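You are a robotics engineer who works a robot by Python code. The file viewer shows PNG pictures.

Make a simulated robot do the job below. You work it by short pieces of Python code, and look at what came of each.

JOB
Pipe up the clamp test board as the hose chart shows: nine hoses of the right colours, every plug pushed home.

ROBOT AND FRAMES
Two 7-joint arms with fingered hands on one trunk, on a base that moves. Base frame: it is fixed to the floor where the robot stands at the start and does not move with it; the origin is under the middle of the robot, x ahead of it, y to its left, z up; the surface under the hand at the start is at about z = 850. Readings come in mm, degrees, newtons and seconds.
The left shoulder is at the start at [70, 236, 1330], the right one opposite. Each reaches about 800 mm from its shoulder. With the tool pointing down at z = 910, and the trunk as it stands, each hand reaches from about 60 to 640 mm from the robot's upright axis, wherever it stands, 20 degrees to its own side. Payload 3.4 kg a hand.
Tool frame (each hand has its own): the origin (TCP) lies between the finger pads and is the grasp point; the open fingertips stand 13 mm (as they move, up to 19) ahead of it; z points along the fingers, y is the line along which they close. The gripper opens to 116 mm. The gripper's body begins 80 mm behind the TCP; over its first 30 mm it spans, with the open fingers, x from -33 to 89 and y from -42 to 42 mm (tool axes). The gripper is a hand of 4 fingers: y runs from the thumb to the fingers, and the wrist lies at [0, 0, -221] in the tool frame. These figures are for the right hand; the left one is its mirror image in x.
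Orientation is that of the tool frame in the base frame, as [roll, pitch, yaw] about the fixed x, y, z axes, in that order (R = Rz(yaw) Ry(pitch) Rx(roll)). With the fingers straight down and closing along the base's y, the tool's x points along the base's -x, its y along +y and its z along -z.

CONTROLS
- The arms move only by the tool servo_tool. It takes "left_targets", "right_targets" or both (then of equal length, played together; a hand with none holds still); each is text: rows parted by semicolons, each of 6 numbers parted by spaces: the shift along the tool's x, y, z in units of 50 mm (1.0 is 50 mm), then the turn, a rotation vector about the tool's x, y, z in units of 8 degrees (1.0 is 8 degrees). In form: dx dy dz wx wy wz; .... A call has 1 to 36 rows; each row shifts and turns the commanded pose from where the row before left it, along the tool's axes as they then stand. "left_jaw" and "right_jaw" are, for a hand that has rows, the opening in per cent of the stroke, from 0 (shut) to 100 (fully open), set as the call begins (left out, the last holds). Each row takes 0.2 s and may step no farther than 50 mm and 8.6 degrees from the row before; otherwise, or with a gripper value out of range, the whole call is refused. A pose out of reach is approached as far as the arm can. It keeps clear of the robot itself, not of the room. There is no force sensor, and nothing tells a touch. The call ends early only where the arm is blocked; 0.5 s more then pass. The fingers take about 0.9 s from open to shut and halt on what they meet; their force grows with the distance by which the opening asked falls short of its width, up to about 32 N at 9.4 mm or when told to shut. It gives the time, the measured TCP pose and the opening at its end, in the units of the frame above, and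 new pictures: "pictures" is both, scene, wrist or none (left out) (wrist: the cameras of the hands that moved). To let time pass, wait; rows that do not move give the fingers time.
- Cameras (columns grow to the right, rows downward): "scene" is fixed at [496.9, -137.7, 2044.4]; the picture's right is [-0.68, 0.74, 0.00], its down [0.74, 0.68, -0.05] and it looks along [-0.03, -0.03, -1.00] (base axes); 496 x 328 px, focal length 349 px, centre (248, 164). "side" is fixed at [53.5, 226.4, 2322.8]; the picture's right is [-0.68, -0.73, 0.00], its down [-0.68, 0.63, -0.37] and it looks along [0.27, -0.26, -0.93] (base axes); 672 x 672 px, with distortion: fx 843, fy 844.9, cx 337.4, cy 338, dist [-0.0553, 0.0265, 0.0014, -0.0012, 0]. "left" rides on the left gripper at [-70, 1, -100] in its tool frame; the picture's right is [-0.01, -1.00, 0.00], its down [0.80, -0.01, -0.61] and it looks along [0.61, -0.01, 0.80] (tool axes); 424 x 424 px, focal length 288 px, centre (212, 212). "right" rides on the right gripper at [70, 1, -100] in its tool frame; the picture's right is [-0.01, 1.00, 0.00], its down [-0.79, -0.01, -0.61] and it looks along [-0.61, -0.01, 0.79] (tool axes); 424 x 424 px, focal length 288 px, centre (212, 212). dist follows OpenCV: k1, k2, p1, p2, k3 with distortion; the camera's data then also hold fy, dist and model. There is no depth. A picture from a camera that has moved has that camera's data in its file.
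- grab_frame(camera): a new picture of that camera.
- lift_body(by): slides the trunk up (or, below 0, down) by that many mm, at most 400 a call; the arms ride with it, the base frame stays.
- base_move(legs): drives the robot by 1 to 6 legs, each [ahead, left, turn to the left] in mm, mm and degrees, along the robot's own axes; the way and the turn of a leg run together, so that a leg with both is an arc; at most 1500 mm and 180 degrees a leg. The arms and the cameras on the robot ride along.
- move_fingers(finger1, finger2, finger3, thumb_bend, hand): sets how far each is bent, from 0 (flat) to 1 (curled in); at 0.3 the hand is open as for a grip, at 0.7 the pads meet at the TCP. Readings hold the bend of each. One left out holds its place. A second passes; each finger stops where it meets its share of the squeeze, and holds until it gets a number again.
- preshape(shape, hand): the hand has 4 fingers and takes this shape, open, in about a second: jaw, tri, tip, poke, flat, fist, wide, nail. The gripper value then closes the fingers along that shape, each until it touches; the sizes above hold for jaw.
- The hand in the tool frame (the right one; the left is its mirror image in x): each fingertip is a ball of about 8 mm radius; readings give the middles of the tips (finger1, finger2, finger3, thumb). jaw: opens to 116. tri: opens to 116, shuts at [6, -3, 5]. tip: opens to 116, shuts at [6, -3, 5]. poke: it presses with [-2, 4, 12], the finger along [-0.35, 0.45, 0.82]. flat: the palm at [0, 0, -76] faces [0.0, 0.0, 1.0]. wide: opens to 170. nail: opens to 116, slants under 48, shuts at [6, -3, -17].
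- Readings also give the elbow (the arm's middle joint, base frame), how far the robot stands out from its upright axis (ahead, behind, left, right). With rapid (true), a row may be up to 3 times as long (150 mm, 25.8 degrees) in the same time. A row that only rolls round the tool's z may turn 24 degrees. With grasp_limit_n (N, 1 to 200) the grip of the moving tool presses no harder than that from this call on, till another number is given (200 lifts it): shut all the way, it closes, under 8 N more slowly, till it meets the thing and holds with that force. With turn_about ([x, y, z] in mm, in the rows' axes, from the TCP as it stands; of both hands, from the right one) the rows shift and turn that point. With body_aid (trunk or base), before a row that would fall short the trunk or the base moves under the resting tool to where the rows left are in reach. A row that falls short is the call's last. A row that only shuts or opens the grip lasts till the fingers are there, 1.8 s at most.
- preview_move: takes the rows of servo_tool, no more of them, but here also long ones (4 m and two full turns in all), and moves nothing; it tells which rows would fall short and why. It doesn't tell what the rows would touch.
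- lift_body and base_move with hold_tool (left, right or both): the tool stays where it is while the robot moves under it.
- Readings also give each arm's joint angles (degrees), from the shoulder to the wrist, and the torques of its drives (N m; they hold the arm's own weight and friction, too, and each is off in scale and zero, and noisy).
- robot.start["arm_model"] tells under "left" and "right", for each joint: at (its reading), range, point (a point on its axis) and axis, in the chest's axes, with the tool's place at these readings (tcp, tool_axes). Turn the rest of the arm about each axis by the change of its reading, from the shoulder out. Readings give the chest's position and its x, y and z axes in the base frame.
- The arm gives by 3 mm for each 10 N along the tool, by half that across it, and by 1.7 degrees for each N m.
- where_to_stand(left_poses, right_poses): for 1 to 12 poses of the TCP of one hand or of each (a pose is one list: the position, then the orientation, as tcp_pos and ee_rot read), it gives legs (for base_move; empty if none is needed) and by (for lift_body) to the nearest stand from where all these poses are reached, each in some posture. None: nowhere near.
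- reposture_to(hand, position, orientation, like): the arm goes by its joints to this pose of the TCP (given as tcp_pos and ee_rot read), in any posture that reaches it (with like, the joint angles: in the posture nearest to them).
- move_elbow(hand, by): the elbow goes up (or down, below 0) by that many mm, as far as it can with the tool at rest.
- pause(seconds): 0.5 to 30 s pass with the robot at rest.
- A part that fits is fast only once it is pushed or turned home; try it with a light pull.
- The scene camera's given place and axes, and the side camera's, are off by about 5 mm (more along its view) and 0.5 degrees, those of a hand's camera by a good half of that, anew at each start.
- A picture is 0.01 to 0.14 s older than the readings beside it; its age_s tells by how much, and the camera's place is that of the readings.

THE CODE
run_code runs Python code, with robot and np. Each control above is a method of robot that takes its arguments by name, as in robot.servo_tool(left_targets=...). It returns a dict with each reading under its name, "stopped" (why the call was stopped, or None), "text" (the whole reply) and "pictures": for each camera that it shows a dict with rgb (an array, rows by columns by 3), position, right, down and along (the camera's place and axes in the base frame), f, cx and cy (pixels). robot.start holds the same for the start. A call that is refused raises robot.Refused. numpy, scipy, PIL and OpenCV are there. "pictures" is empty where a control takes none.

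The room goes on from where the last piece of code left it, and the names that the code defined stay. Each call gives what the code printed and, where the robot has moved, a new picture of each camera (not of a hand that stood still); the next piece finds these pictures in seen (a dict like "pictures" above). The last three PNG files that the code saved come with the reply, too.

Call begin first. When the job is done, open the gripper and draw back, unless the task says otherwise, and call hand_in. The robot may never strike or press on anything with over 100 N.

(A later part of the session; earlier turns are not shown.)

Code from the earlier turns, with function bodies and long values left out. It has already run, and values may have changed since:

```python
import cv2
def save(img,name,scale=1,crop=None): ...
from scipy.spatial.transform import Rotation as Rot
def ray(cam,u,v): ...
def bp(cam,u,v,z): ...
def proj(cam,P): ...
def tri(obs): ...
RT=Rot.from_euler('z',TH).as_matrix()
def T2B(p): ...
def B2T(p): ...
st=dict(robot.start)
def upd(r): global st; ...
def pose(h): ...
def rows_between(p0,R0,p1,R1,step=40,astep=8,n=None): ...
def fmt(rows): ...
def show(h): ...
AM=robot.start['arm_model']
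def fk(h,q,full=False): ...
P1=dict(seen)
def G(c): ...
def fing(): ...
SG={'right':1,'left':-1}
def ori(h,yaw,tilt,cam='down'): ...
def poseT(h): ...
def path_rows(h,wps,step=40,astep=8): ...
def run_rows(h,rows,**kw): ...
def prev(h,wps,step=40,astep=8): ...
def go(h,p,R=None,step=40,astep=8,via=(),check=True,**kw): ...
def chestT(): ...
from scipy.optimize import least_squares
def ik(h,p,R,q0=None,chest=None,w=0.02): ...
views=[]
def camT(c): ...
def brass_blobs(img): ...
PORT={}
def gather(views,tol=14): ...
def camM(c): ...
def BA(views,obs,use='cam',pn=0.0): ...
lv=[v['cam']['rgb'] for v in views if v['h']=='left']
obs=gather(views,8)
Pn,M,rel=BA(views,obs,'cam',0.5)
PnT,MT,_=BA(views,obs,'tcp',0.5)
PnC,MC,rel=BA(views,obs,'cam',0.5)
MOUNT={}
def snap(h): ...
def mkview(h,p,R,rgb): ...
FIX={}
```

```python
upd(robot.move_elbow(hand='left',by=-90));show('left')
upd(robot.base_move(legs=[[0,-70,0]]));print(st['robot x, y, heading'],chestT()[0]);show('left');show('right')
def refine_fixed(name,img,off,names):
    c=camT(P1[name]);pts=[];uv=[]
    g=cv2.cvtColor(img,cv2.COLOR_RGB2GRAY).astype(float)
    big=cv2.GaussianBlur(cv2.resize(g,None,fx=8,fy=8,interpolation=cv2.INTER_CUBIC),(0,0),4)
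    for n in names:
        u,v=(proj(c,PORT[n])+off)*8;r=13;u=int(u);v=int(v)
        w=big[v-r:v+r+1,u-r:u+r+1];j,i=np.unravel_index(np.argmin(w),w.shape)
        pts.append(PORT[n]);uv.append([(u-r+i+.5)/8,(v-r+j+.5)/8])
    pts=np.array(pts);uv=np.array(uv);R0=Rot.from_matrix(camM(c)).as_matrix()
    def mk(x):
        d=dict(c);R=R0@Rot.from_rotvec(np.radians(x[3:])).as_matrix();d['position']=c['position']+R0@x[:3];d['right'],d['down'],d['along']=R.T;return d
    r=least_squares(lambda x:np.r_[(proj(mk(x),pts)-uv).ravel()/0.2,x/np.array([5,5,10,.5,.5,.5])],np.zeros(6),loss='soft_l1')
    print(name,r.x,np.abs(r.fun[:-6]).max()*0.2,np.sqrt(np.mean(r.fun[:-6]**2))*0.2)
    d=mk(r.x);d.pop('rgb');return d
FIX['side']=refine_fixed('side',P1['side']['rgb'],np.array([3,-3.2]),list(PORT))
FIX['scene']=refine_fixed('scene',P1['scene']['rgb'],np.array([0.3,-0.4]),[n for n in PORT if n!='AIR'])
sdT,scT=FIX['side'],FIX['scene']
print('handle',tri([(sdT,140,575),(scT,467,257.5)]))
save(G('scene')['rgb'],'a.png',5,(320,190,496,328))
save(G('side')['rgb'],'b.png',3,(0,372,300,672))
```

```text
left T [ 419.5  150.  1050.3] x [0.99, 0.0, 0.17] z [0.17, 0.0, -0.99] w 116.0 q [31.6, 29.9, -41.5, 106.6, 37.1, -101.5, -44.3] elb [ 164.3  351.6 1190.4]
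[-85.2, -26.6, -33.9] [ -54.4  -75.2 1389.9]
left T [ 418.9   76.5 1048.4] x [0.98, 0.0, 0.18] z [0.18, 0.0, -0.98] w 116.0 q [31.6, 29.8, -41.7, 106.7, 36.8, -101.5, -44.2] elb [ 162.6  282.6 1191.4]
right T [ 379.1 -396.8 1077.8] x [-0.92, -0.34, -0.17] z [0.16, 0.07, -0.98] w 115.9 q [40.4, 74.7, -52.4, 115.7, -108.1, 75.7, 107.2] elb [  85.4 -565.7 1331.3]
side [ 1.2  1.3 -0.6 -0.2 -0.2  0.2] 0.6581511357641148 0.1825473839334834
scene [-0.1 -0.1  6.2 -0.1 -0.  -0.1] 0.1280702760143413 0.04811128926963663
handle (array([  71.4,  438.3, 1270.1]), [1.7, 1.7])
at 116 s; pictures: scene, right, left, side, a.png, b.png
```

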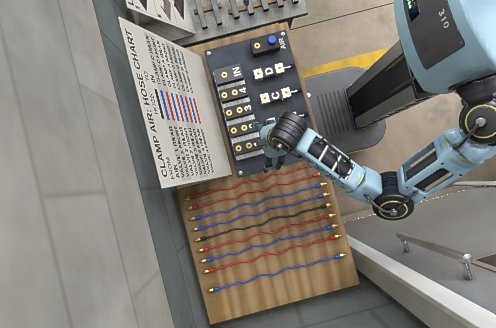

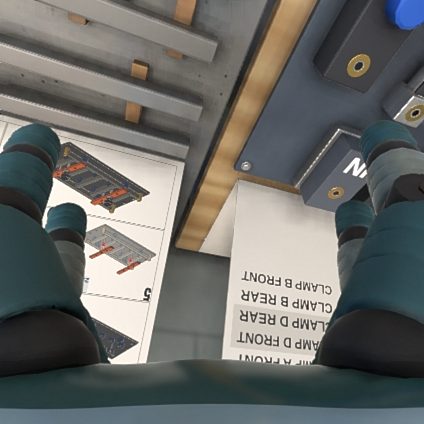

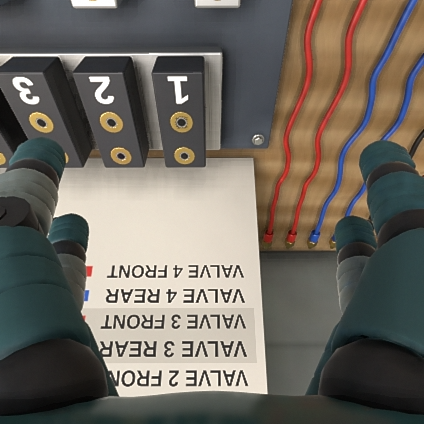

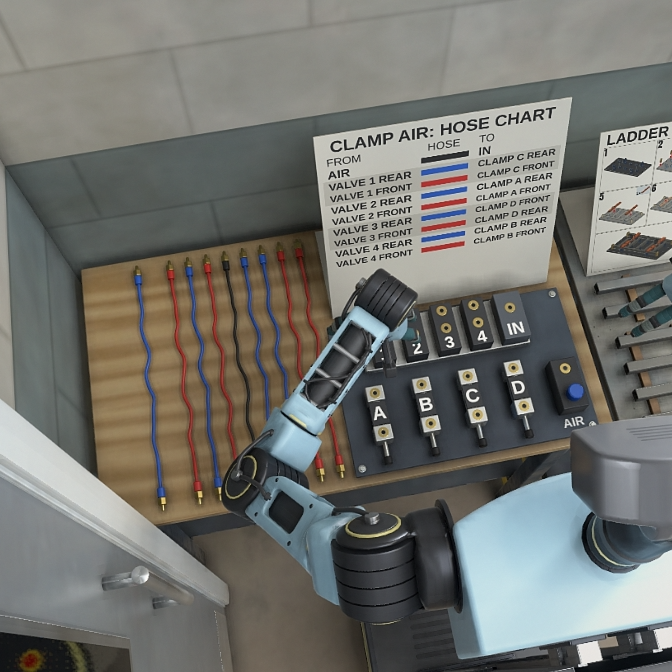

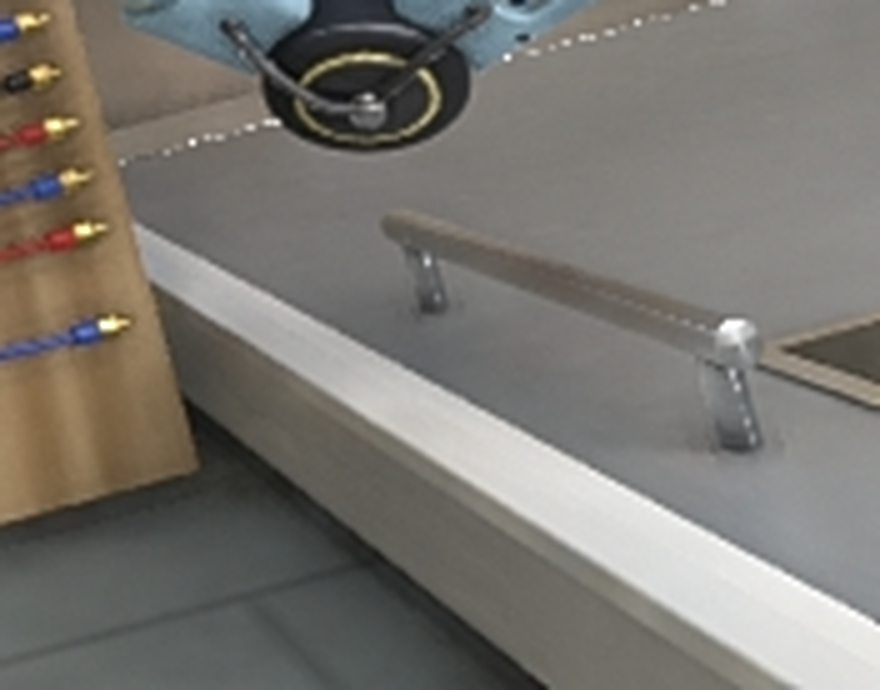

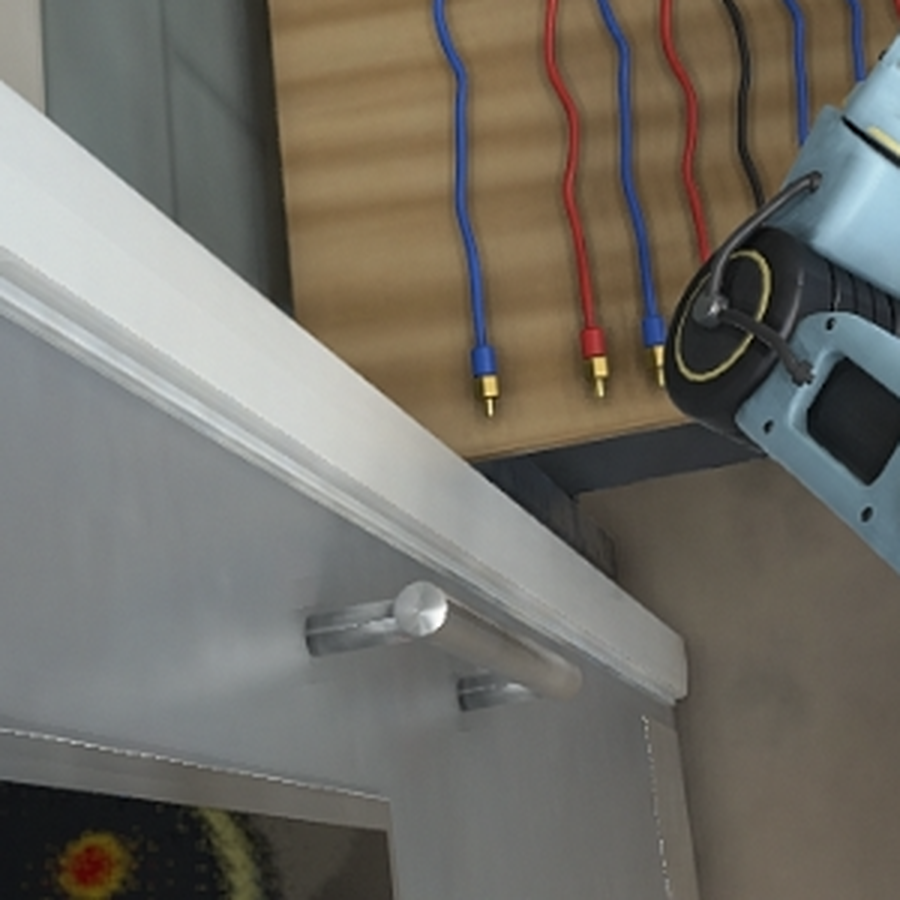

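```python
print(bp(sdT,229,586,0),bp(sdT,229,604,0))
v=snap('left')
def check_ports(v):
    out=[]
    for u,vv,a,b in brass_blobs(v['rgb']):
        d={n:bp(v,u+.5,vv+.5,P[2])-P for n,P in PORT.items()};n=min(d,key=lambda k:np.linalg.norm(d[k]))
        if np.linalg.norm(d[n])<6: out.append((n,np.round(d[n][:2],1).tolist()))
    return out
print(check_ports(v))
def repost(h,p,R,like=None):
    kw={} if like is None else dict(like=[float(x) for x in like])
    r=upd(robot.reposture_to(hand=h,position=[float(x) for x in T2B(p)],orientation=[float(x) for x in Rot.from_matrix(RT@R).as_euler('xyz',degrees=True)],**kw));show(h);return r
go('right',[380,-330,1150],ori('right',0,30))
q,e,el=ik('right',[380,-330,1150],ori('right',0,30),q0=[25,30,-30,110,30,-90,-50]);print(q,e,el)
repost('right',[380,-330,1150],ori('right',0,30),q)
go('left',[480,230,1080],ori('left',0,30,'down'));show('left')
```

```text
[187.6 475.5   0. ] [141.7 481.4   0. ]
[('V3F', [0.9, -0.0]), ('V2F', [0.9, -0.1]), ('V1F', [0.9, -0.0]), ('V2R', [0.9, 0.1]), ('V1R', [0.8, -0.1])]
pose error 4.451297765062071 chest axes: [[0.8324, -0.5542, -0.0022], [0.5542, 0.8324, 0.0007], [0.0014, -0.0018, 1.0]]
[  6.5  46.   -9.4 137.6  36.4 -97.5 -52.6] 0.009591482920108675 [  59.7 -501.  1201.5]
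right T [ 380.3 -329.9 1150.2] x [-0.86, -0.0, -0.5] z [0.5, 0.01, -0.86] w 115.9 q [5.9, 48.1, -9.1, 138.4, 37.7, -96.1, -51.2] elb [  57.6 -507.5 1209.7]
left T [ 479.7  229.  1079.9] x [0.87, -0.0, 0.5] z [0.5, 0.0, -0.87] w 116.0 q [20.1, 52.7, -26.6, 110.9, 39.7, -75.1, -55.9] elb [ 101.1  375.9 1233. ]
at 124 s; pictures: scene, right, left, side
```

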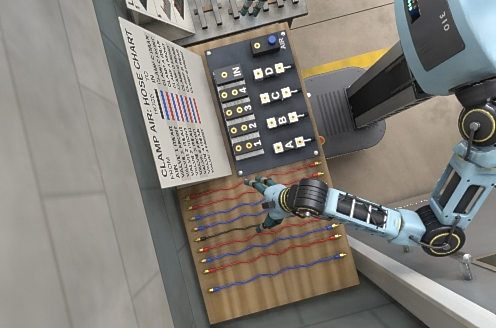

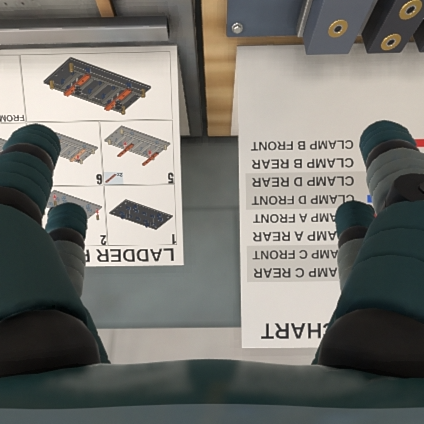

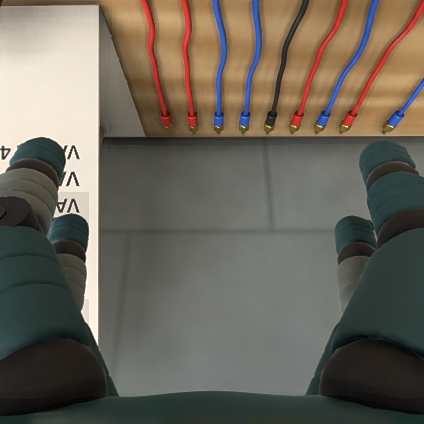

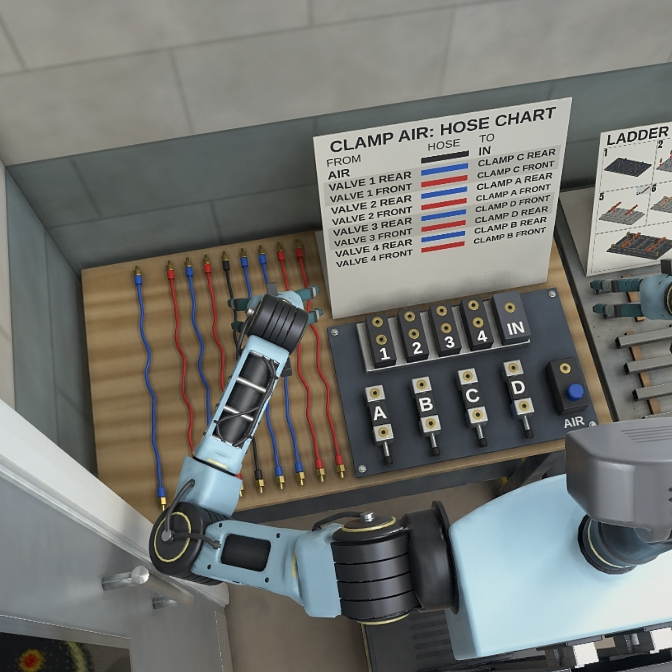

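```python
upd(robot.move_elbow(hand='left',by=-100));show('left')
def jac(h,q):
    P,Rt,pts,ax=fk(h,q,True)
    return P,Rt,pts,np.vstack([np.cross(ax,P-pts).T,ax.T*200])
def sim_path(h,wps,q=None,start=None,chest=None,W=np.ones(7)):
    c,Rc=chestT()
    if chest is not None: c=np.array(chest,float)
    q=np.array(st[h+'_joint angles'] if q is None else q,float);p,R=poseT(h) if start is None else start
    out=[];rg=np.array(AM[h]['range'])
    for p1,R1 in wps:
        p1=np.array(p1,float);R1=R if R1 is None else R1
        rv=Rot.from_matrix(R.T@R1).as_rotvec();n=int(max(1,np.linalg.norm(p1-p)/15,np.degrees(np.linalg.norm(rv))/4))
        for i in range(1,n+1):
            pl=Rc.T@(p+(p1-p)*i/n-c);Rl=Rc.T@R@Rot.from_rotvec(rv*i/n).as_matrix()
            for it in range(3):
                P,Rt,pts,J=jac(h,q);e=np.r_[pl-P,200*Rot.from_matrix(Rl@Rt.T).as_rotvec()]
                Jw=J*W;dq=W*(Jw.T@np.linalg.solve(Jw@Jw.T+25*np.eye(6),e));q=np.clip(q+np.degrees(dq),rg[:,0],rg[:,1])
            P,Rt,pts,J=jac(h,q);out.append((q.copy(),Rc@pts[3]+c,np.linalg.norm(pl-P)))
        p,R=p1,R1
    return out
o=sim_path('left',[([479.7,229,1080],ori('left',0,30))],q=[31.6,29.8,-41.7,106.7,36.8,-101.5,-44.2],start=(np.array([418.9,76.5,1048.4]),ori('left',0,10)))
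print(o[-1])
o=sim_path('left',[([419.5,150.6,1050],ori('left',0,10))],q=[59.7,22.3,-82.5,89.8,62.0,-85.0,-83.0],start=(np.array([390.3,40.5,1000]),ori('left',-60,0)),chest=[-53.4,0,1389.3])
print(o[-1],'actual [55.1, 42.8, -71.0, 106.7, 55.8, -86.3, -29.9]')
o=sim_path('left',[([399.4,40.2,1011.4],ori('left',90,0)),([399.6,30.8,1008.8],ori('left',40,0)),([400.5,29.6,999.9],ori('left',-10,15))],q=[32.9,4.8,-44.3,86.1,26.2,-106.1,86.5],start=(np.array([401.5,29.1,1010.2]),ori('left',-50,0,'up')),chest=[-53.4,0,1389.3])
print(o[-1],'actual [47.4, 23.2, -73.8, 98.8, 38.6, -85.3, -29.9]')
```

```text
left T [ 479.   229.1 1077.2] x [0.87, -0.0, 0.5] z [0.5, 0.0, -0.87] w 116.0 q [10.7, 14.5, 3.2, 110.7, 14.4, -91.4, -87.6] elb [  94.1  234.5 1136.5]
(array([ 20.4,  51.9, -26.3, 109.9,  39.8, -75.4, -56.7]), array([ 102.8,  372. , 1231.3]), np.float64(6.473825711236758e-07))
(array([ 55.1,  42.1, -70.4, 105.6,  55.8, -86.7, -30.8]), array([ 202.8,  398. , 1271. ]), np.float64(1.8854214877537306e-07)) actual [55.1, 42.8, -71.0, 106.7, 55.8, -86.3, -29.9]
(array([ 47.8,  23. , -74. ,  98.2,  38.9, -84.7, -30.4]), array([ 215.3,  315.9, 1219.1]), np.float64(1.202780504187705e-07)) actual [47.4, 23.2, -73.8, 98.8, 38.6, -85.3, -29.9]
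at 125 s; pictures: scene, side
```

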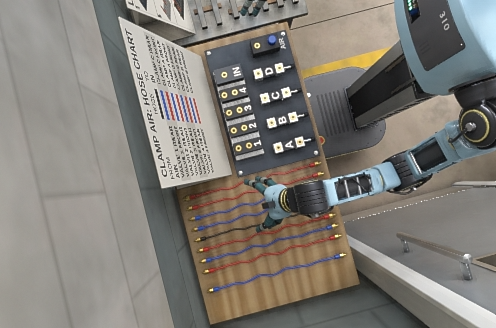

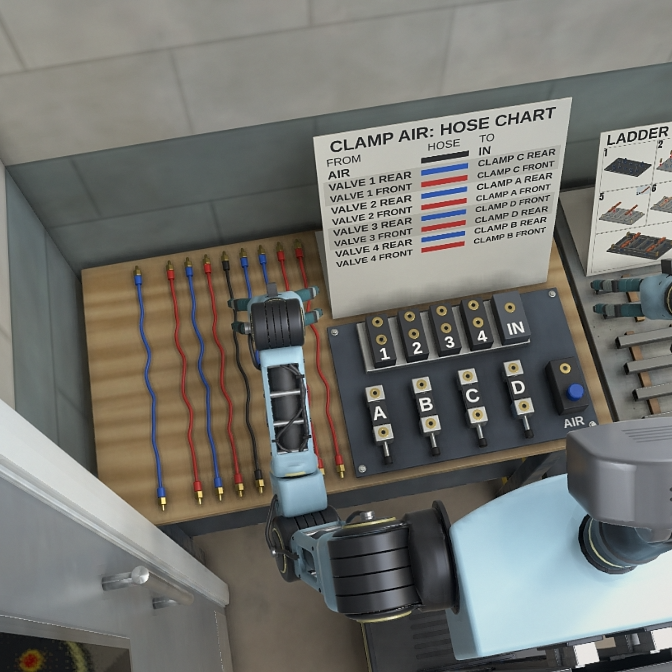

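```python
def go(h,p,R=None,step=40,astep=8,via=(),check=True,quiet=False,**kw):
    wps=list(via)+[(p,R)]
    if check:
        o=sim_path(h,wps)
        if h=='left':
            worst=max(e[1] for q,e,_ in o if e[0]<290) if any(e[0]<290 for q,e,_ in o) else 0
            if worst>350: raise RuntimeError('elbow near door %.0f'%worst)
        low=[e for q,e,_ in o if e[0]>170 and e[2]<960]
        if low: raise RuntimeError('elbow low %s'%low[-1])
        t=prev(h,wps,step,astep)
        if 'would fall short' in t: raise RuntimeError(t.split('\n')[0])
    r=run_rows(h,path_rows(h,wps,step,astep),**kw)
    if r.get('stopped'): raise RuntimeError(r['stopped'])
    e=np.linalg.norm(poseT(h)[0]-np.array(p))
    if e>5 and not quiet: print('pose error %.1f'%e)
    return r
def GP(h,pair='far',z=5): return np.array([(-19 if pair=='far' else 19)*SG[h],0,z],float)
def tcp_for(h,P,R,pair='far',z=5): return np.array(P,float)-R@GP(h,pair,z)
for cz in(1390,1300,1250,1200):
  for Lp in (200,300,400,470):
    R=ori('left',0,70,'up');p=tcp_for('left',[700,Lp,858],R)
    q,e,el=ik('left',p,R,q0=[30,15,0,60,10,-40,90],chest=[-54,-75,cz]);print(cz,Lp,q,round(e,1),el)
```

```text
1390 200 [ 43.6   5.4 -17.8  11.4  15.4  10.2  93.6] 65.9 [ 222.6  176.3 1211.4]
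1390 300 [ 43.8  13.9 -22.7  11.4  -4.6  11.1 120.9] 77.9 [ 219.5  214.1 1215.1]
1390 400 [ 45.2  23.  -44.5  11.4   8.   12.3 131.6] 102.2 [ 213.7  248.  1222.1]
1390 470 [ 45.9  28.1 -51.6  11.4   8.9  12.9 138.7] 125.7 [ 208.4  268.7 1228. ]
1300 200 [ 48.6   5.8 -16.2  11.5   6.1   9.5 101.3] 12.7 [ 237.4  178.7 1140.6]
1300 300 [ 49.8  16.8 -37.4  11.4   0.   11.9 130.6] 26.4 [ 233.3  221.5 1145.4]
1300 400 [ 50.   17.4  38.   11.4  75.9 -20.4 -18.3] 53.5 [ 225.6  257.8 1153.3]
1300 470 [ 49.7  22.9  30.4  11.4  78.9 -21.1 -12.4] 79.1 [ 218.9  279.1 1159.7]
1250 200 [38.9  8.1 -9.9 37.2 13.7 -5.5 89.2] 0.0 [ 206.9  193.1 1056.7]
1250 300 [ 52.5   9.4  41.7  14.   70.9 -19.  -18.8] 1.1 [ 239.5  222.6 1105. ]
1250 400 [ 53.5  18.8  37.7  11.5  69.1 -22.7 -11.6] 29.9 [ 232.1  264.  1117.9]
1250 470 [ 53.2  24.2  31.9  11.4  71.3 -23.7  -6.8] 56.7 [ 224.6  285.4 1124.2]
1200 200 [ 34.4   7.5  -4.4  53.8  10.1 -18.   88.5] 0.0 [191.4 193.1 992.4]
1200 300 [ 39.6  22.1 -14.3  43.8  51.4 -13.5  63.3] 0.1 [ 199.6  255.8 1020.5]
1200 400 [ 57.4  20.5  36.   11.6  62.3 -25.6  -3.5] 9.1 [ 238.4  270.6 1084.8]
1200 470 [ 57.2  25.8  31.5  11.4  64.8 -26.6  -0.5] 37.1 [ 229.9  291.9 1090.9]
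at 125 s; pictures: none, as the robot has not moved
```

```python
R=ori('left',0,70,'up');p=[530,250,1130]
q,e,el=ik('left',p,R,q0=[10,15,0,110,10,-60,90]);print(q,e,el)
repost('left',p,R,q)
upd(robot.base_move(legs=[[65,25,0]]));print(chestT()[0])
upd(robot.lift_body(by=-160));print(chestT()[0]);show('left');show('right')
go('left',[670,300,930],R);show('left')
v1=snap('left')
go('left',[690,330,920],ori('left',0,55,'up'));show('left')
v2=snap('left')
save(np.hstack([v1['rgb'],v2['rgb']]),'a.png',2)
```

```text
[ -3.4  15.    7.4 112.7  17.  -40.5  89.4] 0.005732263252734342 [  28.   239.7 1125.5]
left T [ 528.8  250.1 1130.1] x [-0.34, -0.0, -0.94] z [0.94, -0.0, -0.34] w 116.0 q [-3.7, 12.9, 8.6, 113.2, 17.8, -40.8, 86.7] elb [  26.1  231.8 1126. ]
[  10.   -46.9 1393. ]
[   9.1  -45.9 1232.6]
left T [594.8 273.  971.1] x [-0.34, 0.0, -0.94] z [0.94, 0.0, -0.34] w 116.0 q [-3.6, 12.8, 8.7, 113.2, 17.7, -41.0, 86.4] elb [ 91.2 253.6 965.7]
right T [ 444.6 -304.5  990.8] x [-0.87, -0.0, -0.5] z [0.5, 0.0, -0.87] w 115.9 q [6.5, 48.1, -10.0, 138.0, 37.6, -96.4, -51.1] elb [ 125.  -485.5 1051.3]
left T [670.7 300.  929.8] x [-0.34, 0.0, -0.94] z [0.94, 0.0, -0.34] w 116.0 q [10.9, 16.4, 4.5, 87.9, 23.9, -30.4, 81.1] elb [155.9 270.3 984.7]
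left T [688.4 328.6 919.7] x [-0.57, 0.0, -0.82] z [0.82, -0.0, -0.57] w 116.0 q [22.7, 20.7, 3.0, 78.2, 25.8, -47.7, 81.1] elb [ 208.2  284.9 1005.3]
at 135 s; pictures: scene, right, left, side, a.png
```

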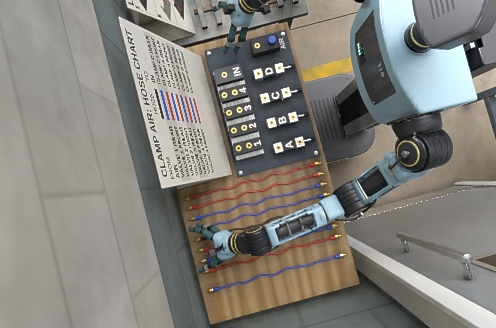

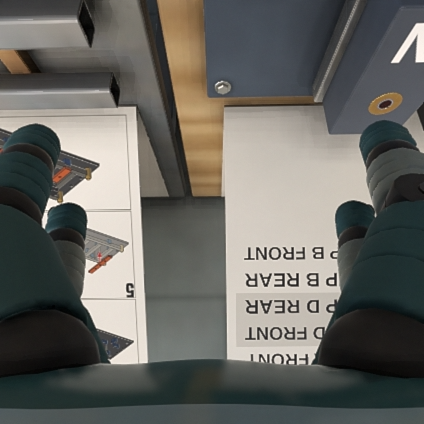

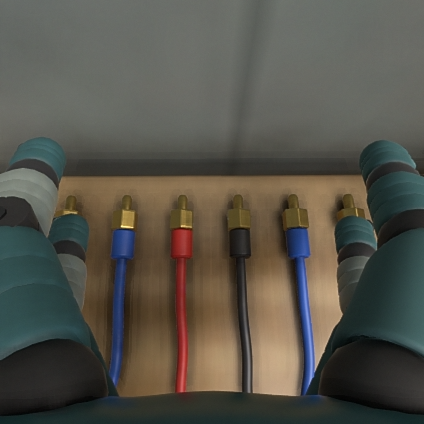

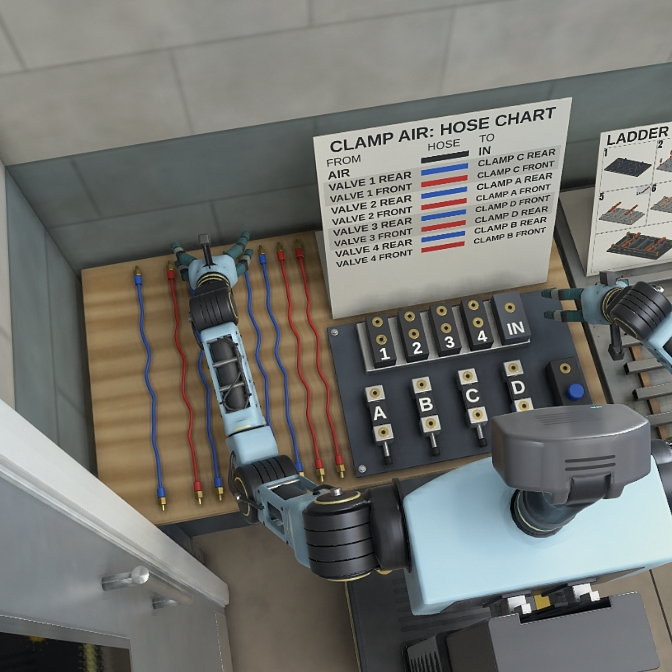

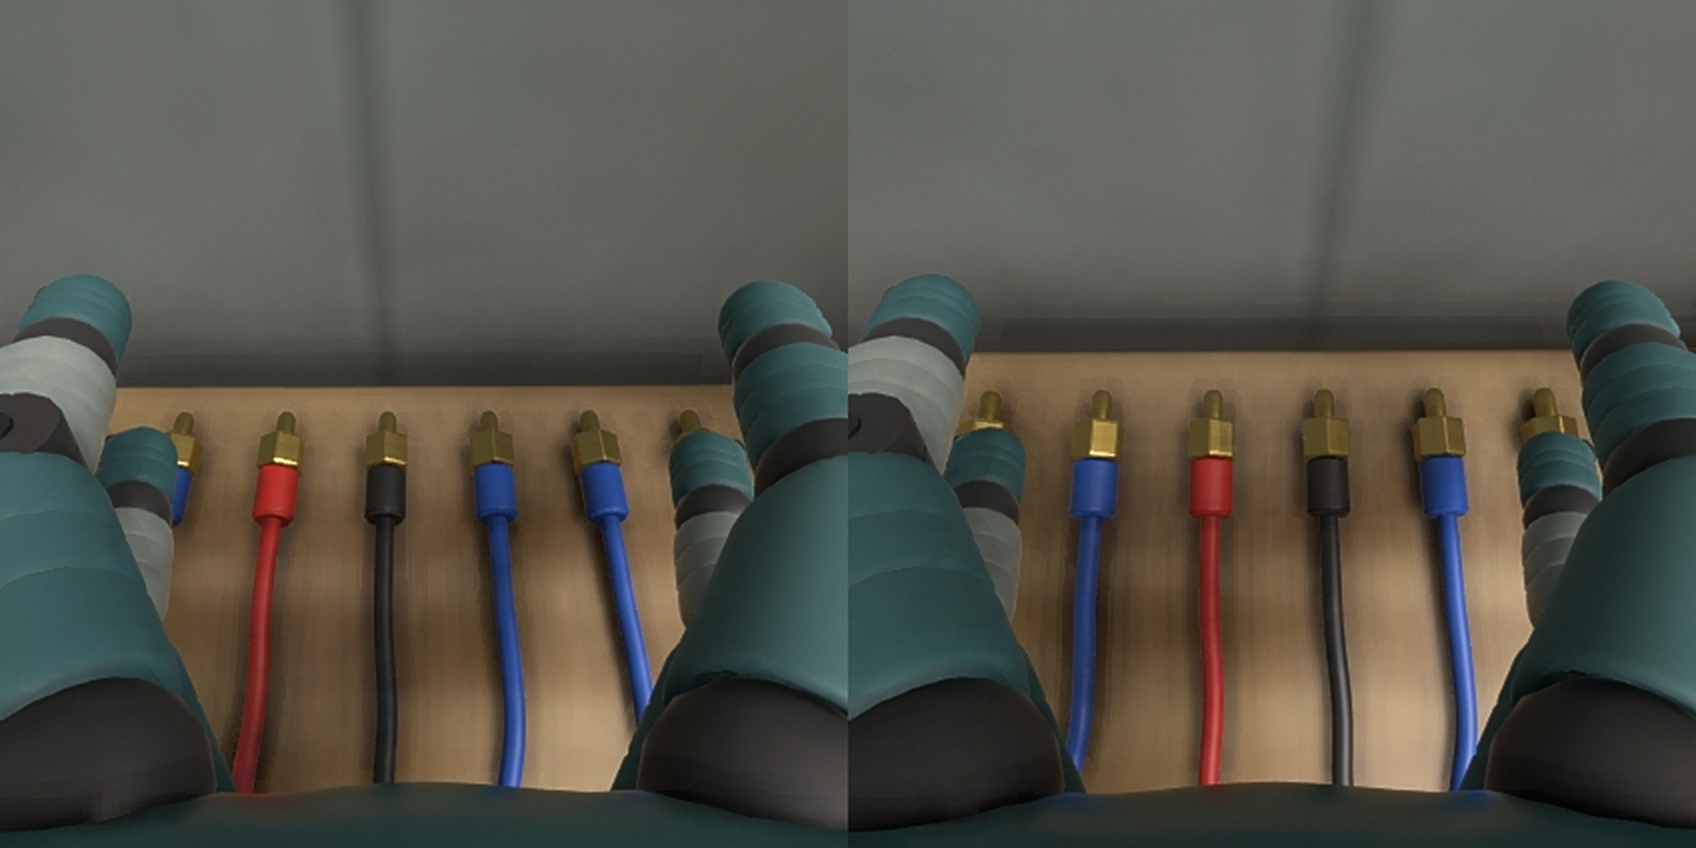

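```python
def zoom(v,c,r=40,s=10,marks=()):
    u,w=int(c[0]),int(c[1]);img=cv2.copyMakeBorder(v['rgb'],200,200,200,200,cv2.BORDER_CONSTANT)
    im=cv2.resize(img[w-r+200:w+r+200,u-r+200:u+r+200],None,fx=s,fy=s,interpolation=cv2.INTER_CUBIC).copy()
    for m in marks:
        cv2.circle(im,(int((m[0]-u+r)*s),int((m[1]-w+r)*s)),3,(0,255,0),-1)
    return im
save(np.hstack([zoom(v1,(140,235)),zoom(v2,(182,230))]),'a.png')
for a,b in[((143.5,205.5),(182.5,195)),((139.5,232),(182,229.3)),((193.5,205.5),(238,194.5)),((243.5,205),(293,194.5)),((246.5,231.5),(297,228.5))]:
    print(tri([(v1,*a),(v2,*b)]))
print(bp(v2,212,175.5,850),bp(v1,212,193,850))
```

```text
(array([714.9, 346.6, 862.8]), [0.0, 0.0])
(array([691.6, 345.5, 866.8]), [0.2, 0.2])
(array([715.4, 311.6, 862.9]), [0.3, 0.3])
(array([715.2, 276.9, 864.3]), [0.2, 0.2])
(array([692.6, 276.8, 866.8]), [0.2, 0.2])
[734.7 327.9 850. ] [735.7 298.9 850. ]
at 135 s; pictures: a.png
```

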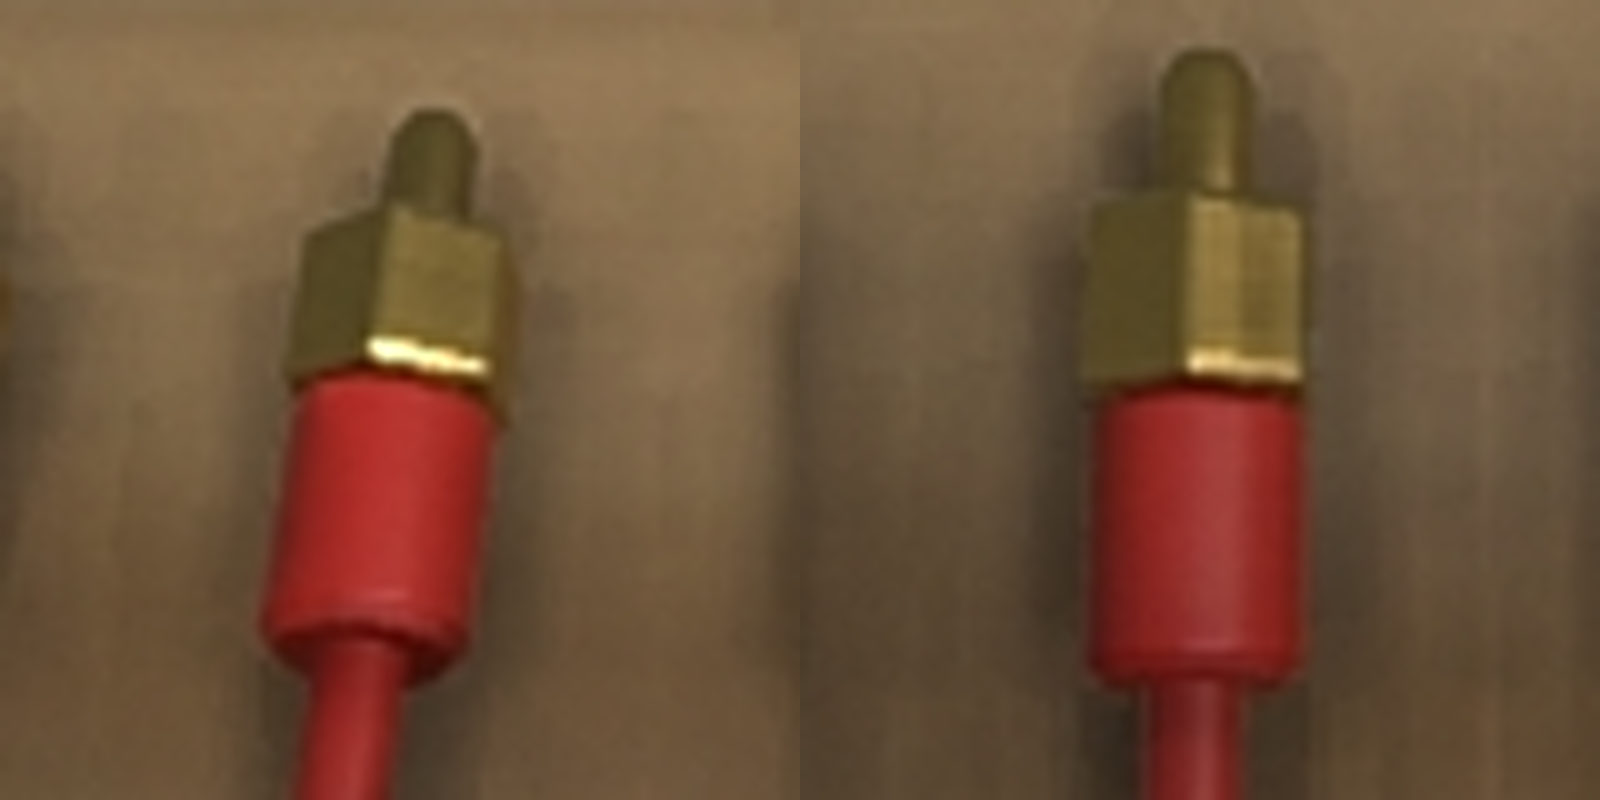

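```python
go('left',[680,385,925],ori('left',-10,60,'up'));show('left')
v3=snap('left')
go('left',[680,285,915],ori('left',10,60,'up'));show('left')
v4=snap('left')
tip=np.array([715,346.6,860])
save(np.hstack([zoom(v,proj(v,tip-[18,0,0]),40,6,[proj(v,tip)]) for v in(v2,v3,v4)]),'a.png')
for v in(v2,v3,v4): print(proj(v,tip-[18,0,0]).astype(int)-40)
```

```text
left T [680.2 388.1 923.8] x [-0.5, 0.09, -0.86] z [0.85, -0.15, -0.5] w 116.0 q [22.9, 30.5, 5.9, 68.6, 57.2, -43.9, 52.5] elb [ 199.1  327.5 1028.3]
left T [678.8 282.9 914.3] x [-0.49, -0.09, -0.86] z [0.85, 0.15, -0.5] w 116.0 q [17.4, 6.8, 4.4, 86.3, -1.7, -44.6, 98.0] elb [187.2 222.2 980.6]
[141 183]
[228 171]
[ 76 157]
at 137 s; pictures: scene, left, side, a.png
```

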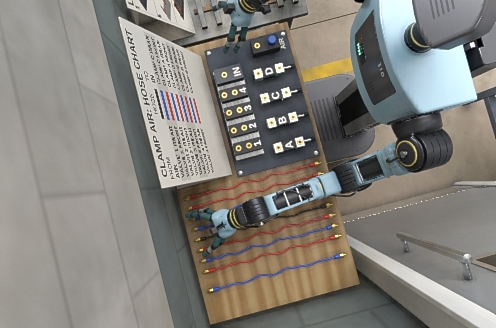

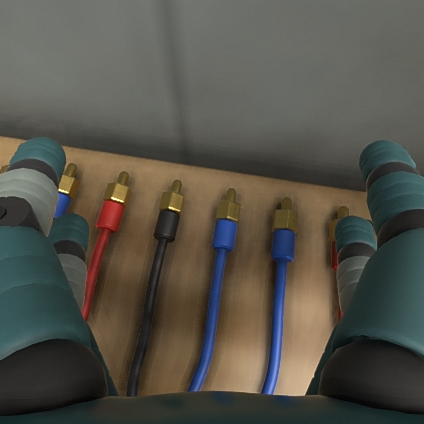

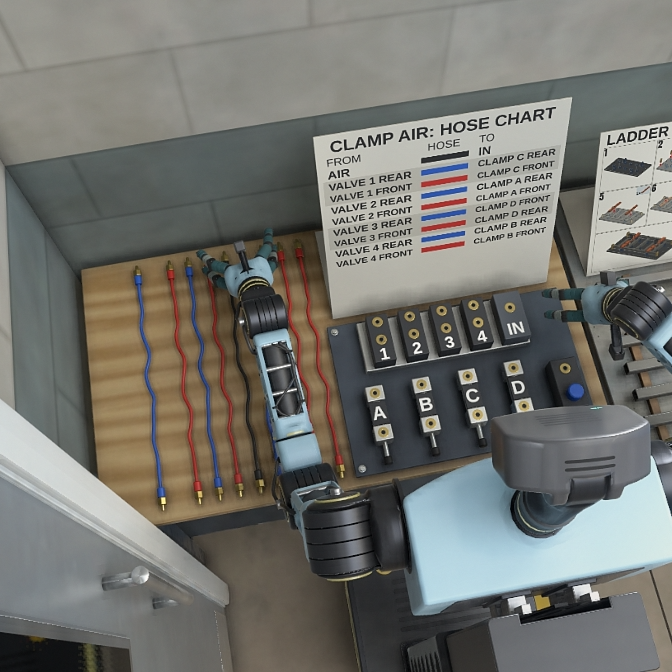

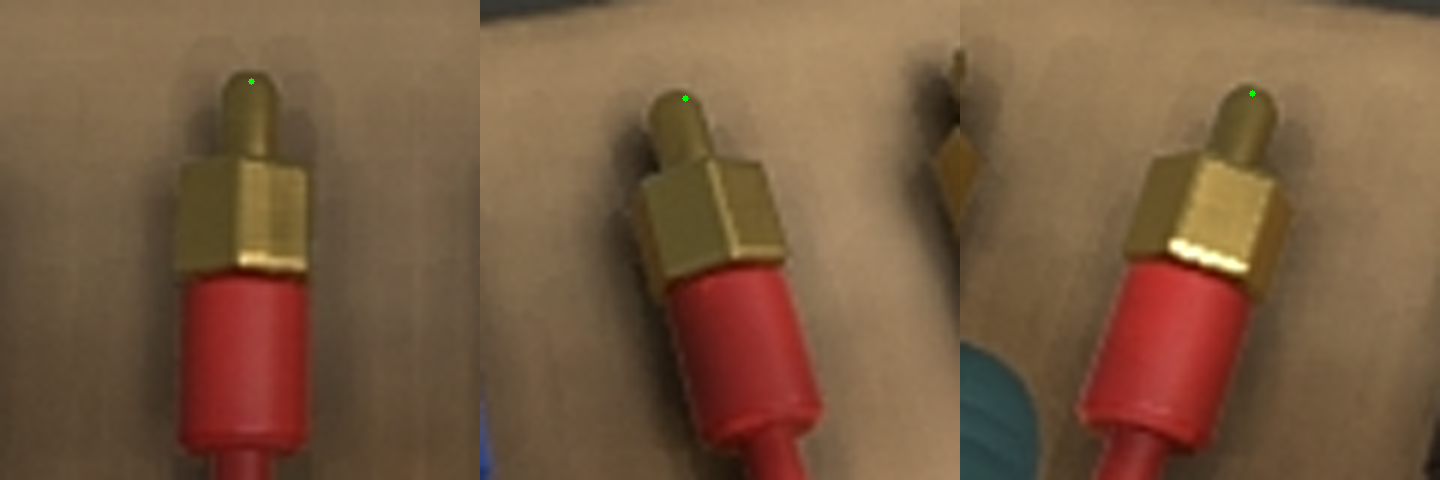

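```python
for n,a in dict(ball=[(182.8,199.3),(260.8,190.5),(124.3,175.7)],hexf=[(180.8,209.2),(266.3,197.2),(116.3,182.3)],hexr=[(180.8,228),(270.5,214.7),(110.3,199.5)],rear=[(181.5,257.2),(275.3,241.3),(106.5,227.8)]).items():
    p,e=tri([(v,*x) for v,x in zip((v2,v3,v4),a)]);print(n,p,e,np.dot(p-v2['position'],v2['along'])/287.8)
print(v2['position'])
```

```text
ball [714.1 347.2 857.3] [0.3, 0.1, 0.2] 0.6516492861806255
hexf [704.7 347.2 865.5] [0.2, 0.3, 0.1] 0.614156482007217
hexr [692.8 347.1 865. ] [0.5, 0.2, 0.3] 0.603310923409392
rear [676.7 346.6 858.2] [0.6, 0.5, 0.2] 0.6083649812486461
[ 648.4  329.2 1033.2]
at 137 s; pictures: none, as the robot has not moved
```

```python
ZP=857.5
tip=bp(v2,238,194.5,ZP);rear=bp(v2,240.3,257,ZP);print(tip,rear)
def mf(h,far=None,cam=None):
    kw={}
    if far is not None: kw.update(finger2=far,finger3=far)
    if cam is not None: kw.update(finger1=cam,thumb_bend=cam)
    upd(robot.move_fingers(hand=h,**kw));print('  fingers',st[h+'_bend'],st[h+'_fingertips'])
def fine(h,p,R,tol=0.8,n=2,**kw):
    for i in range(n):
        v=snap(h);d=np.array(p)-v['p'];a=np.degrees(np.linalg.norm(Rot.from_matrix(v['R'].T@R).as_rotvec()))
        if np.linalg.norm(d)<tol and a<0.5: return v
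        run_rows(h,rows_between(v['p'],v['R'],np.array(p,float),R,20,6),**kw)
    return snap(h)
d=(tip-rear)/np.linalg.norm(tip-rear);yaw=np.degrees(np.arctan2(d[1],d[0]));print(yaw)
Gp=tip-34*d;Gp[2]=858.7
R=ori('left',yaw,65,'up');pg=tcp_for('left',Gp,R)
mf('left',far=0.62,cam=0.5)
go('left',pg+[0,0,22],R)
v=fine('left',pg+[0,0,22],R);print(v['p']-pg);show('left')
save(zoom(v,(212,230),100,5,[proj(v,Gp),proj(v,tip)]),'a.png')
```

```text
[717.7 310.8 857.5] [676.7 310.4 857.5]
0.6239345244066998
  fingers [0.5, 0.62, 0.62, 0.5] [[-18.9, 37.4, 4.0], [18.8, 19.7, 4.8], [19.2, -20.2, 5.4], [-18.7, -36.9, 4.8]]
[ 1.5  0.6 21.9]
left T [688.6 312.7 900.3] x [-0.42, -0.01, -0.91] z [0.91, 0.01, -0.42] w 59.3 q [16.4, 19.5, 0.4, 78.5, 24.0, -30.4, 84.1] elb [182.4 278.2 992.2]
at 141 s; pictures: scene, left, side, a.png
```

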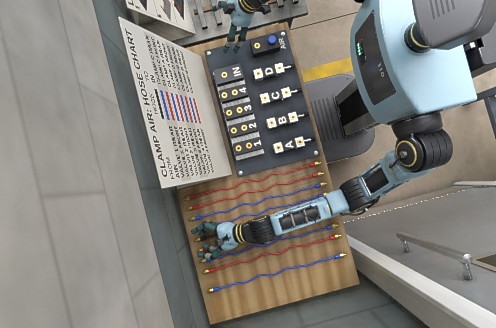

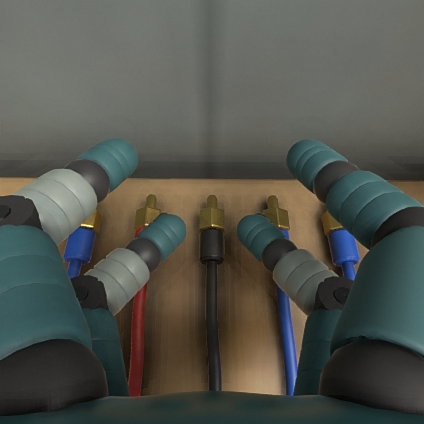

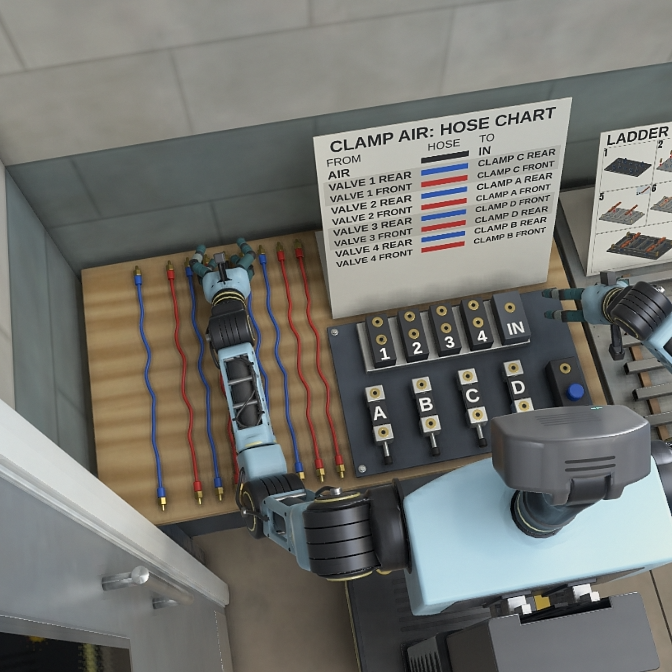

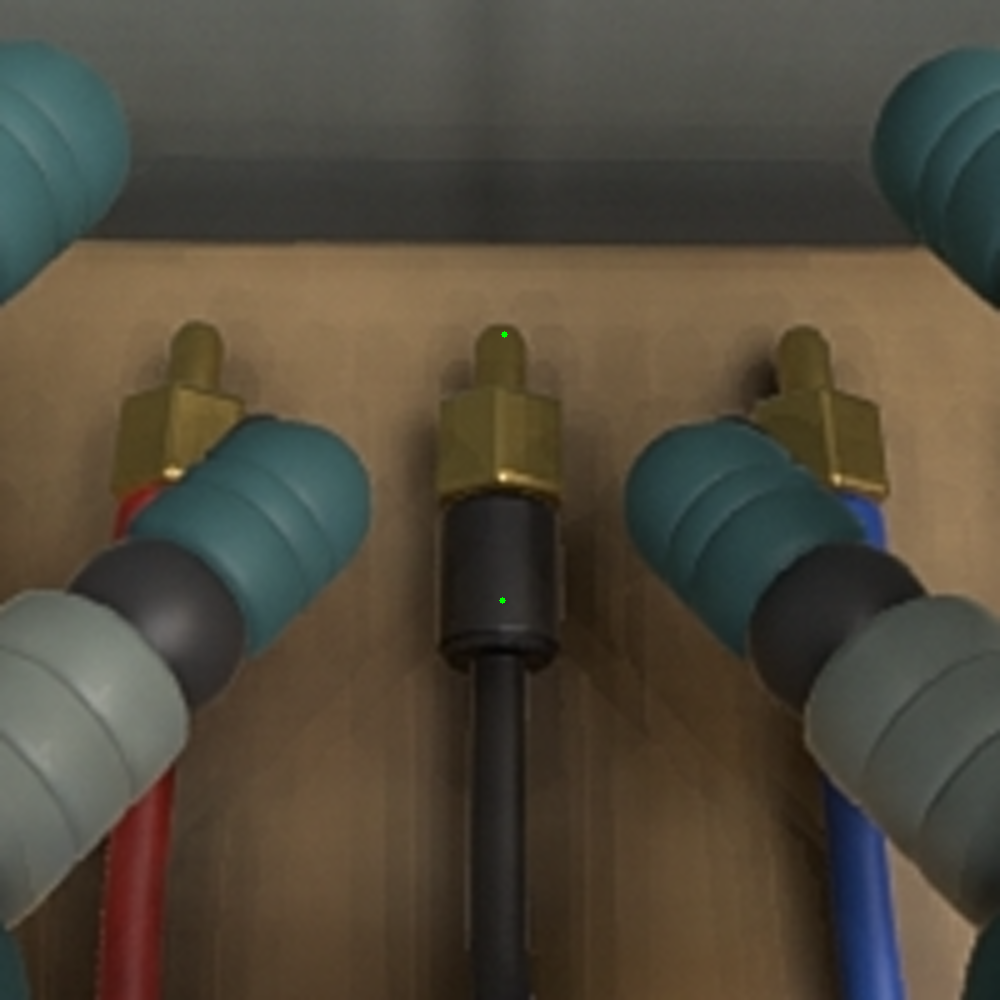

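```python
def rel_move(h,d,R1=None,step=10,astep=4,v=None,**kw):
    p,R=poseT(h) if v is None else (v['p'],v['R'])
    return run_rows(h,rows_between(p,R,p+np.array(d,float),R if R1 is None else R1,step,astep),**kw)
mf('left',far=0.635)
rel_move('left',pg-v['p']+[0,0.3,0],v=v)
v=snap('left');print(v['p']-pg,st['left_fingertips'])
a=zoom(v,(212,210),80,5,[proj(v,Gp),proj(v,tip)])
mf('left',far=0.8)
upd(robot.pause(seconds=0.5));print(st['left_bend'],st['left_fingertips'])
v=snap('left');print(v['p']-pg)
b=zoom(v,(212,210),80,5,[proj(v,Gp),proj(v,tip)])
save(np.hstack([a,b]),'a.png')
```

```text
fingers [0.5, 0.63, 0.63, 0.5] [[-18.9, 37.4, 4.0], [18.8, 18.7, 4.7], [18.1, -18.8, 4.8], [-18.7, -36.9, 4.8]]
[-1.5 -1.5  1. ] [[-18.9, 37.4, 4.0], [18.8, 18.7, 4.7], [19.1, -17.5, 4.6], [-18.7, -36.9, 4.8]]
  fingers [0.5, 0.69, 0.68, 0.5] [[-18.9, 37.4, 4.0], [18.8, 11.1, 2.9], [19.3, -11.9, 3.2], [-18.7, -36.9, 4.8]]
[0.5, 0.69, 0.68, 0.5] [[-18.9, 37.4, 4.0], [18.8, 11.1, 2.9], [19.3, -11.9, 3.2], [-18.7, -36.9, 4.8]]
[-2.3 -0.2  1.1]
at 145 s; pictures: scene, left, side, a.png
```

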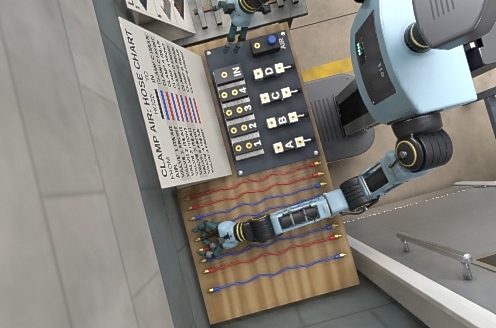

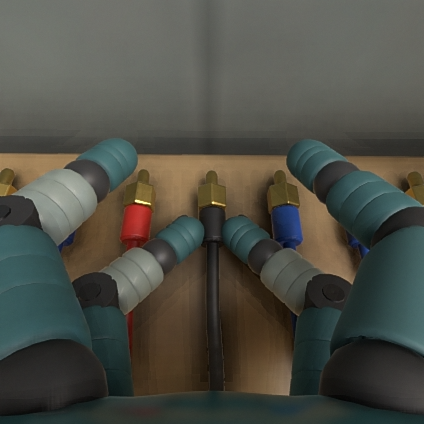

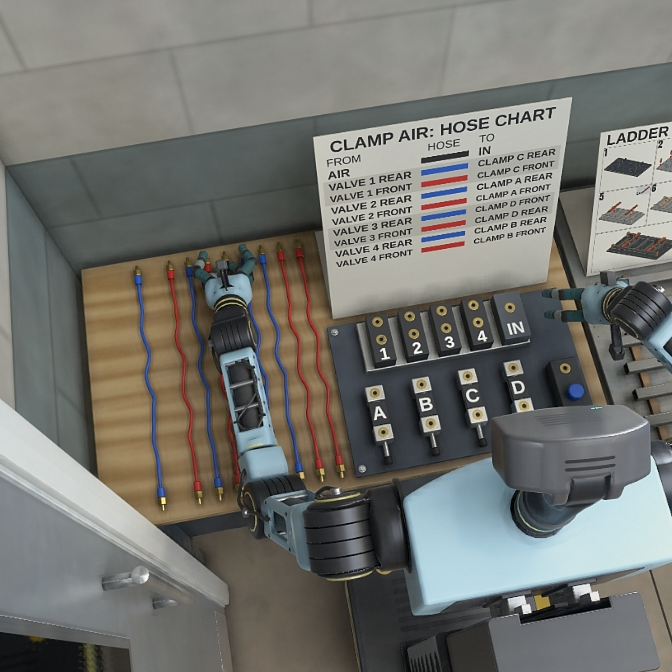

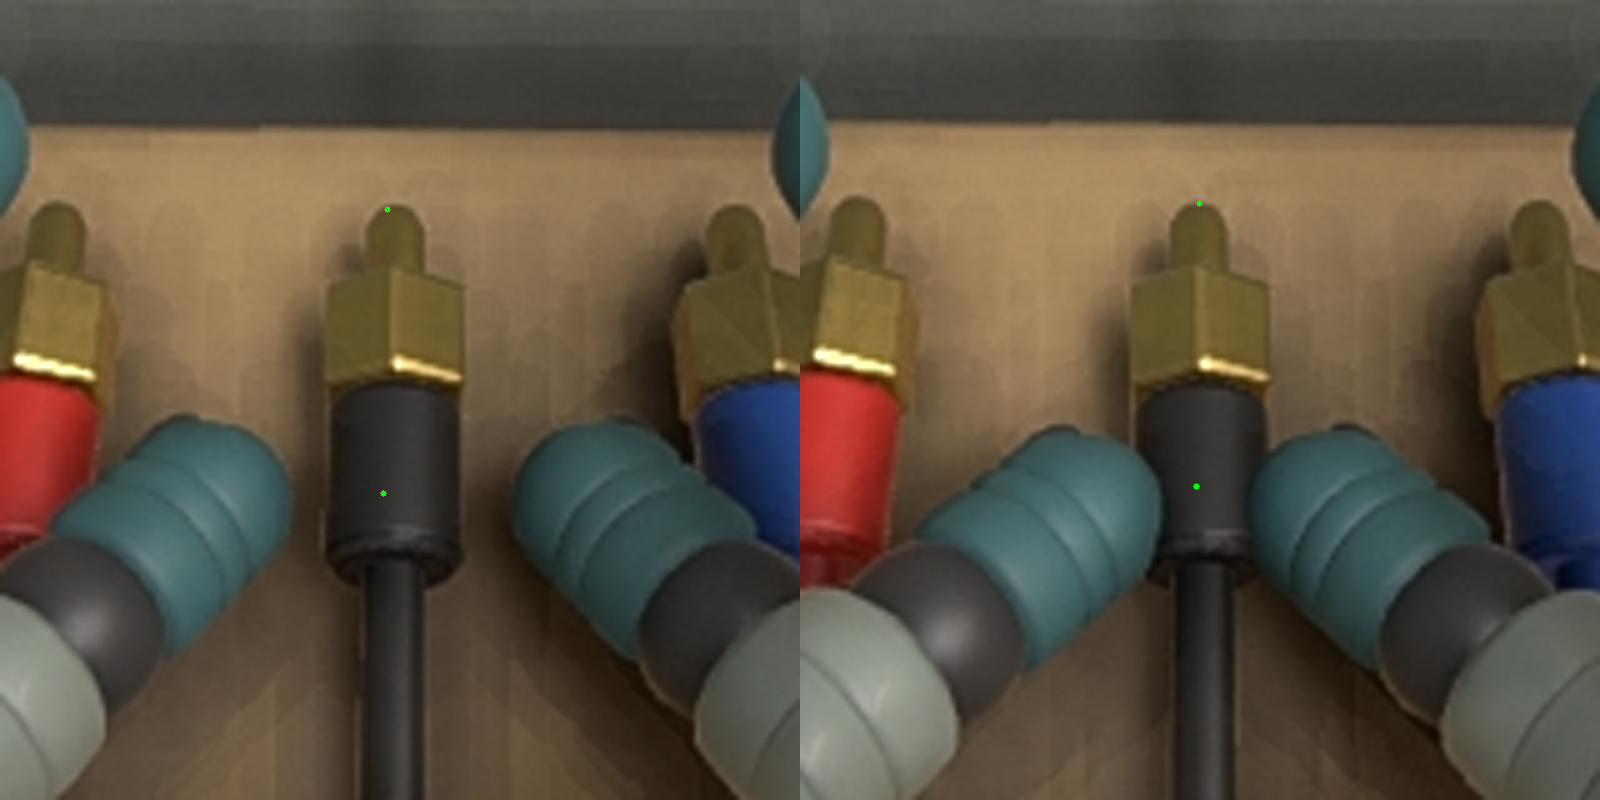

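```python
mf('left',far=0.635)
rel_move('left',[5,0,-2.2])
v=snap('left');print(v['p']-pg,st['left_fingertips'])
a=zoom(v,(212,210),80,4,[proj(v,Gp),proj(v,tip)])
mf('left',far=0.85)
v=snap('left');print(v['p']-pg)
b=zoom(v,(212,210),80,4,[proj(v,Gp),proj(v,tip)])
rel_move('left',[0,0,30],step=8)
v=snap('left');print(v['p']-pg,st['left_fingertips'])
c=zoom(v,(212,210),80,4)
save(np.hstack([a,b,c]),'a.png')
```

```text
fingers [0.5, 0.63, 0.63, 0.5] [[-18.9, 37.4, 4.0], [19.1, 18.6, 3.8], [19.0, -18.8, 4.2], [-18.7, -36.9, 4.8]]
[ 4.1  0.1 -0.2] [[-18.9, 37.4, 4.0], [18.4, 18.0, 5.3], [19.3, -17.6, 4.1], [-18.7, -36.9, 4.8]]
  fingers [0.5, 0.68, 0.67, 0.5] [[-18.9, 37.4, 4.0], [19.0, 12.0, 4.1], [18.4, -12.6, 4.0], [-18.7, -36.9, 4.8]]
[ 3.9 -0.9 -0.4]
[ 4.5  0.3 28.3] [[-18.9, 37.4, 4.0], [19.0, 12.0, 4.1], [18.4, -12.6, 4.0], [-18.7, -36.9, 4.8]]
at 149 s; pictures: scene, left, side, a.png
```

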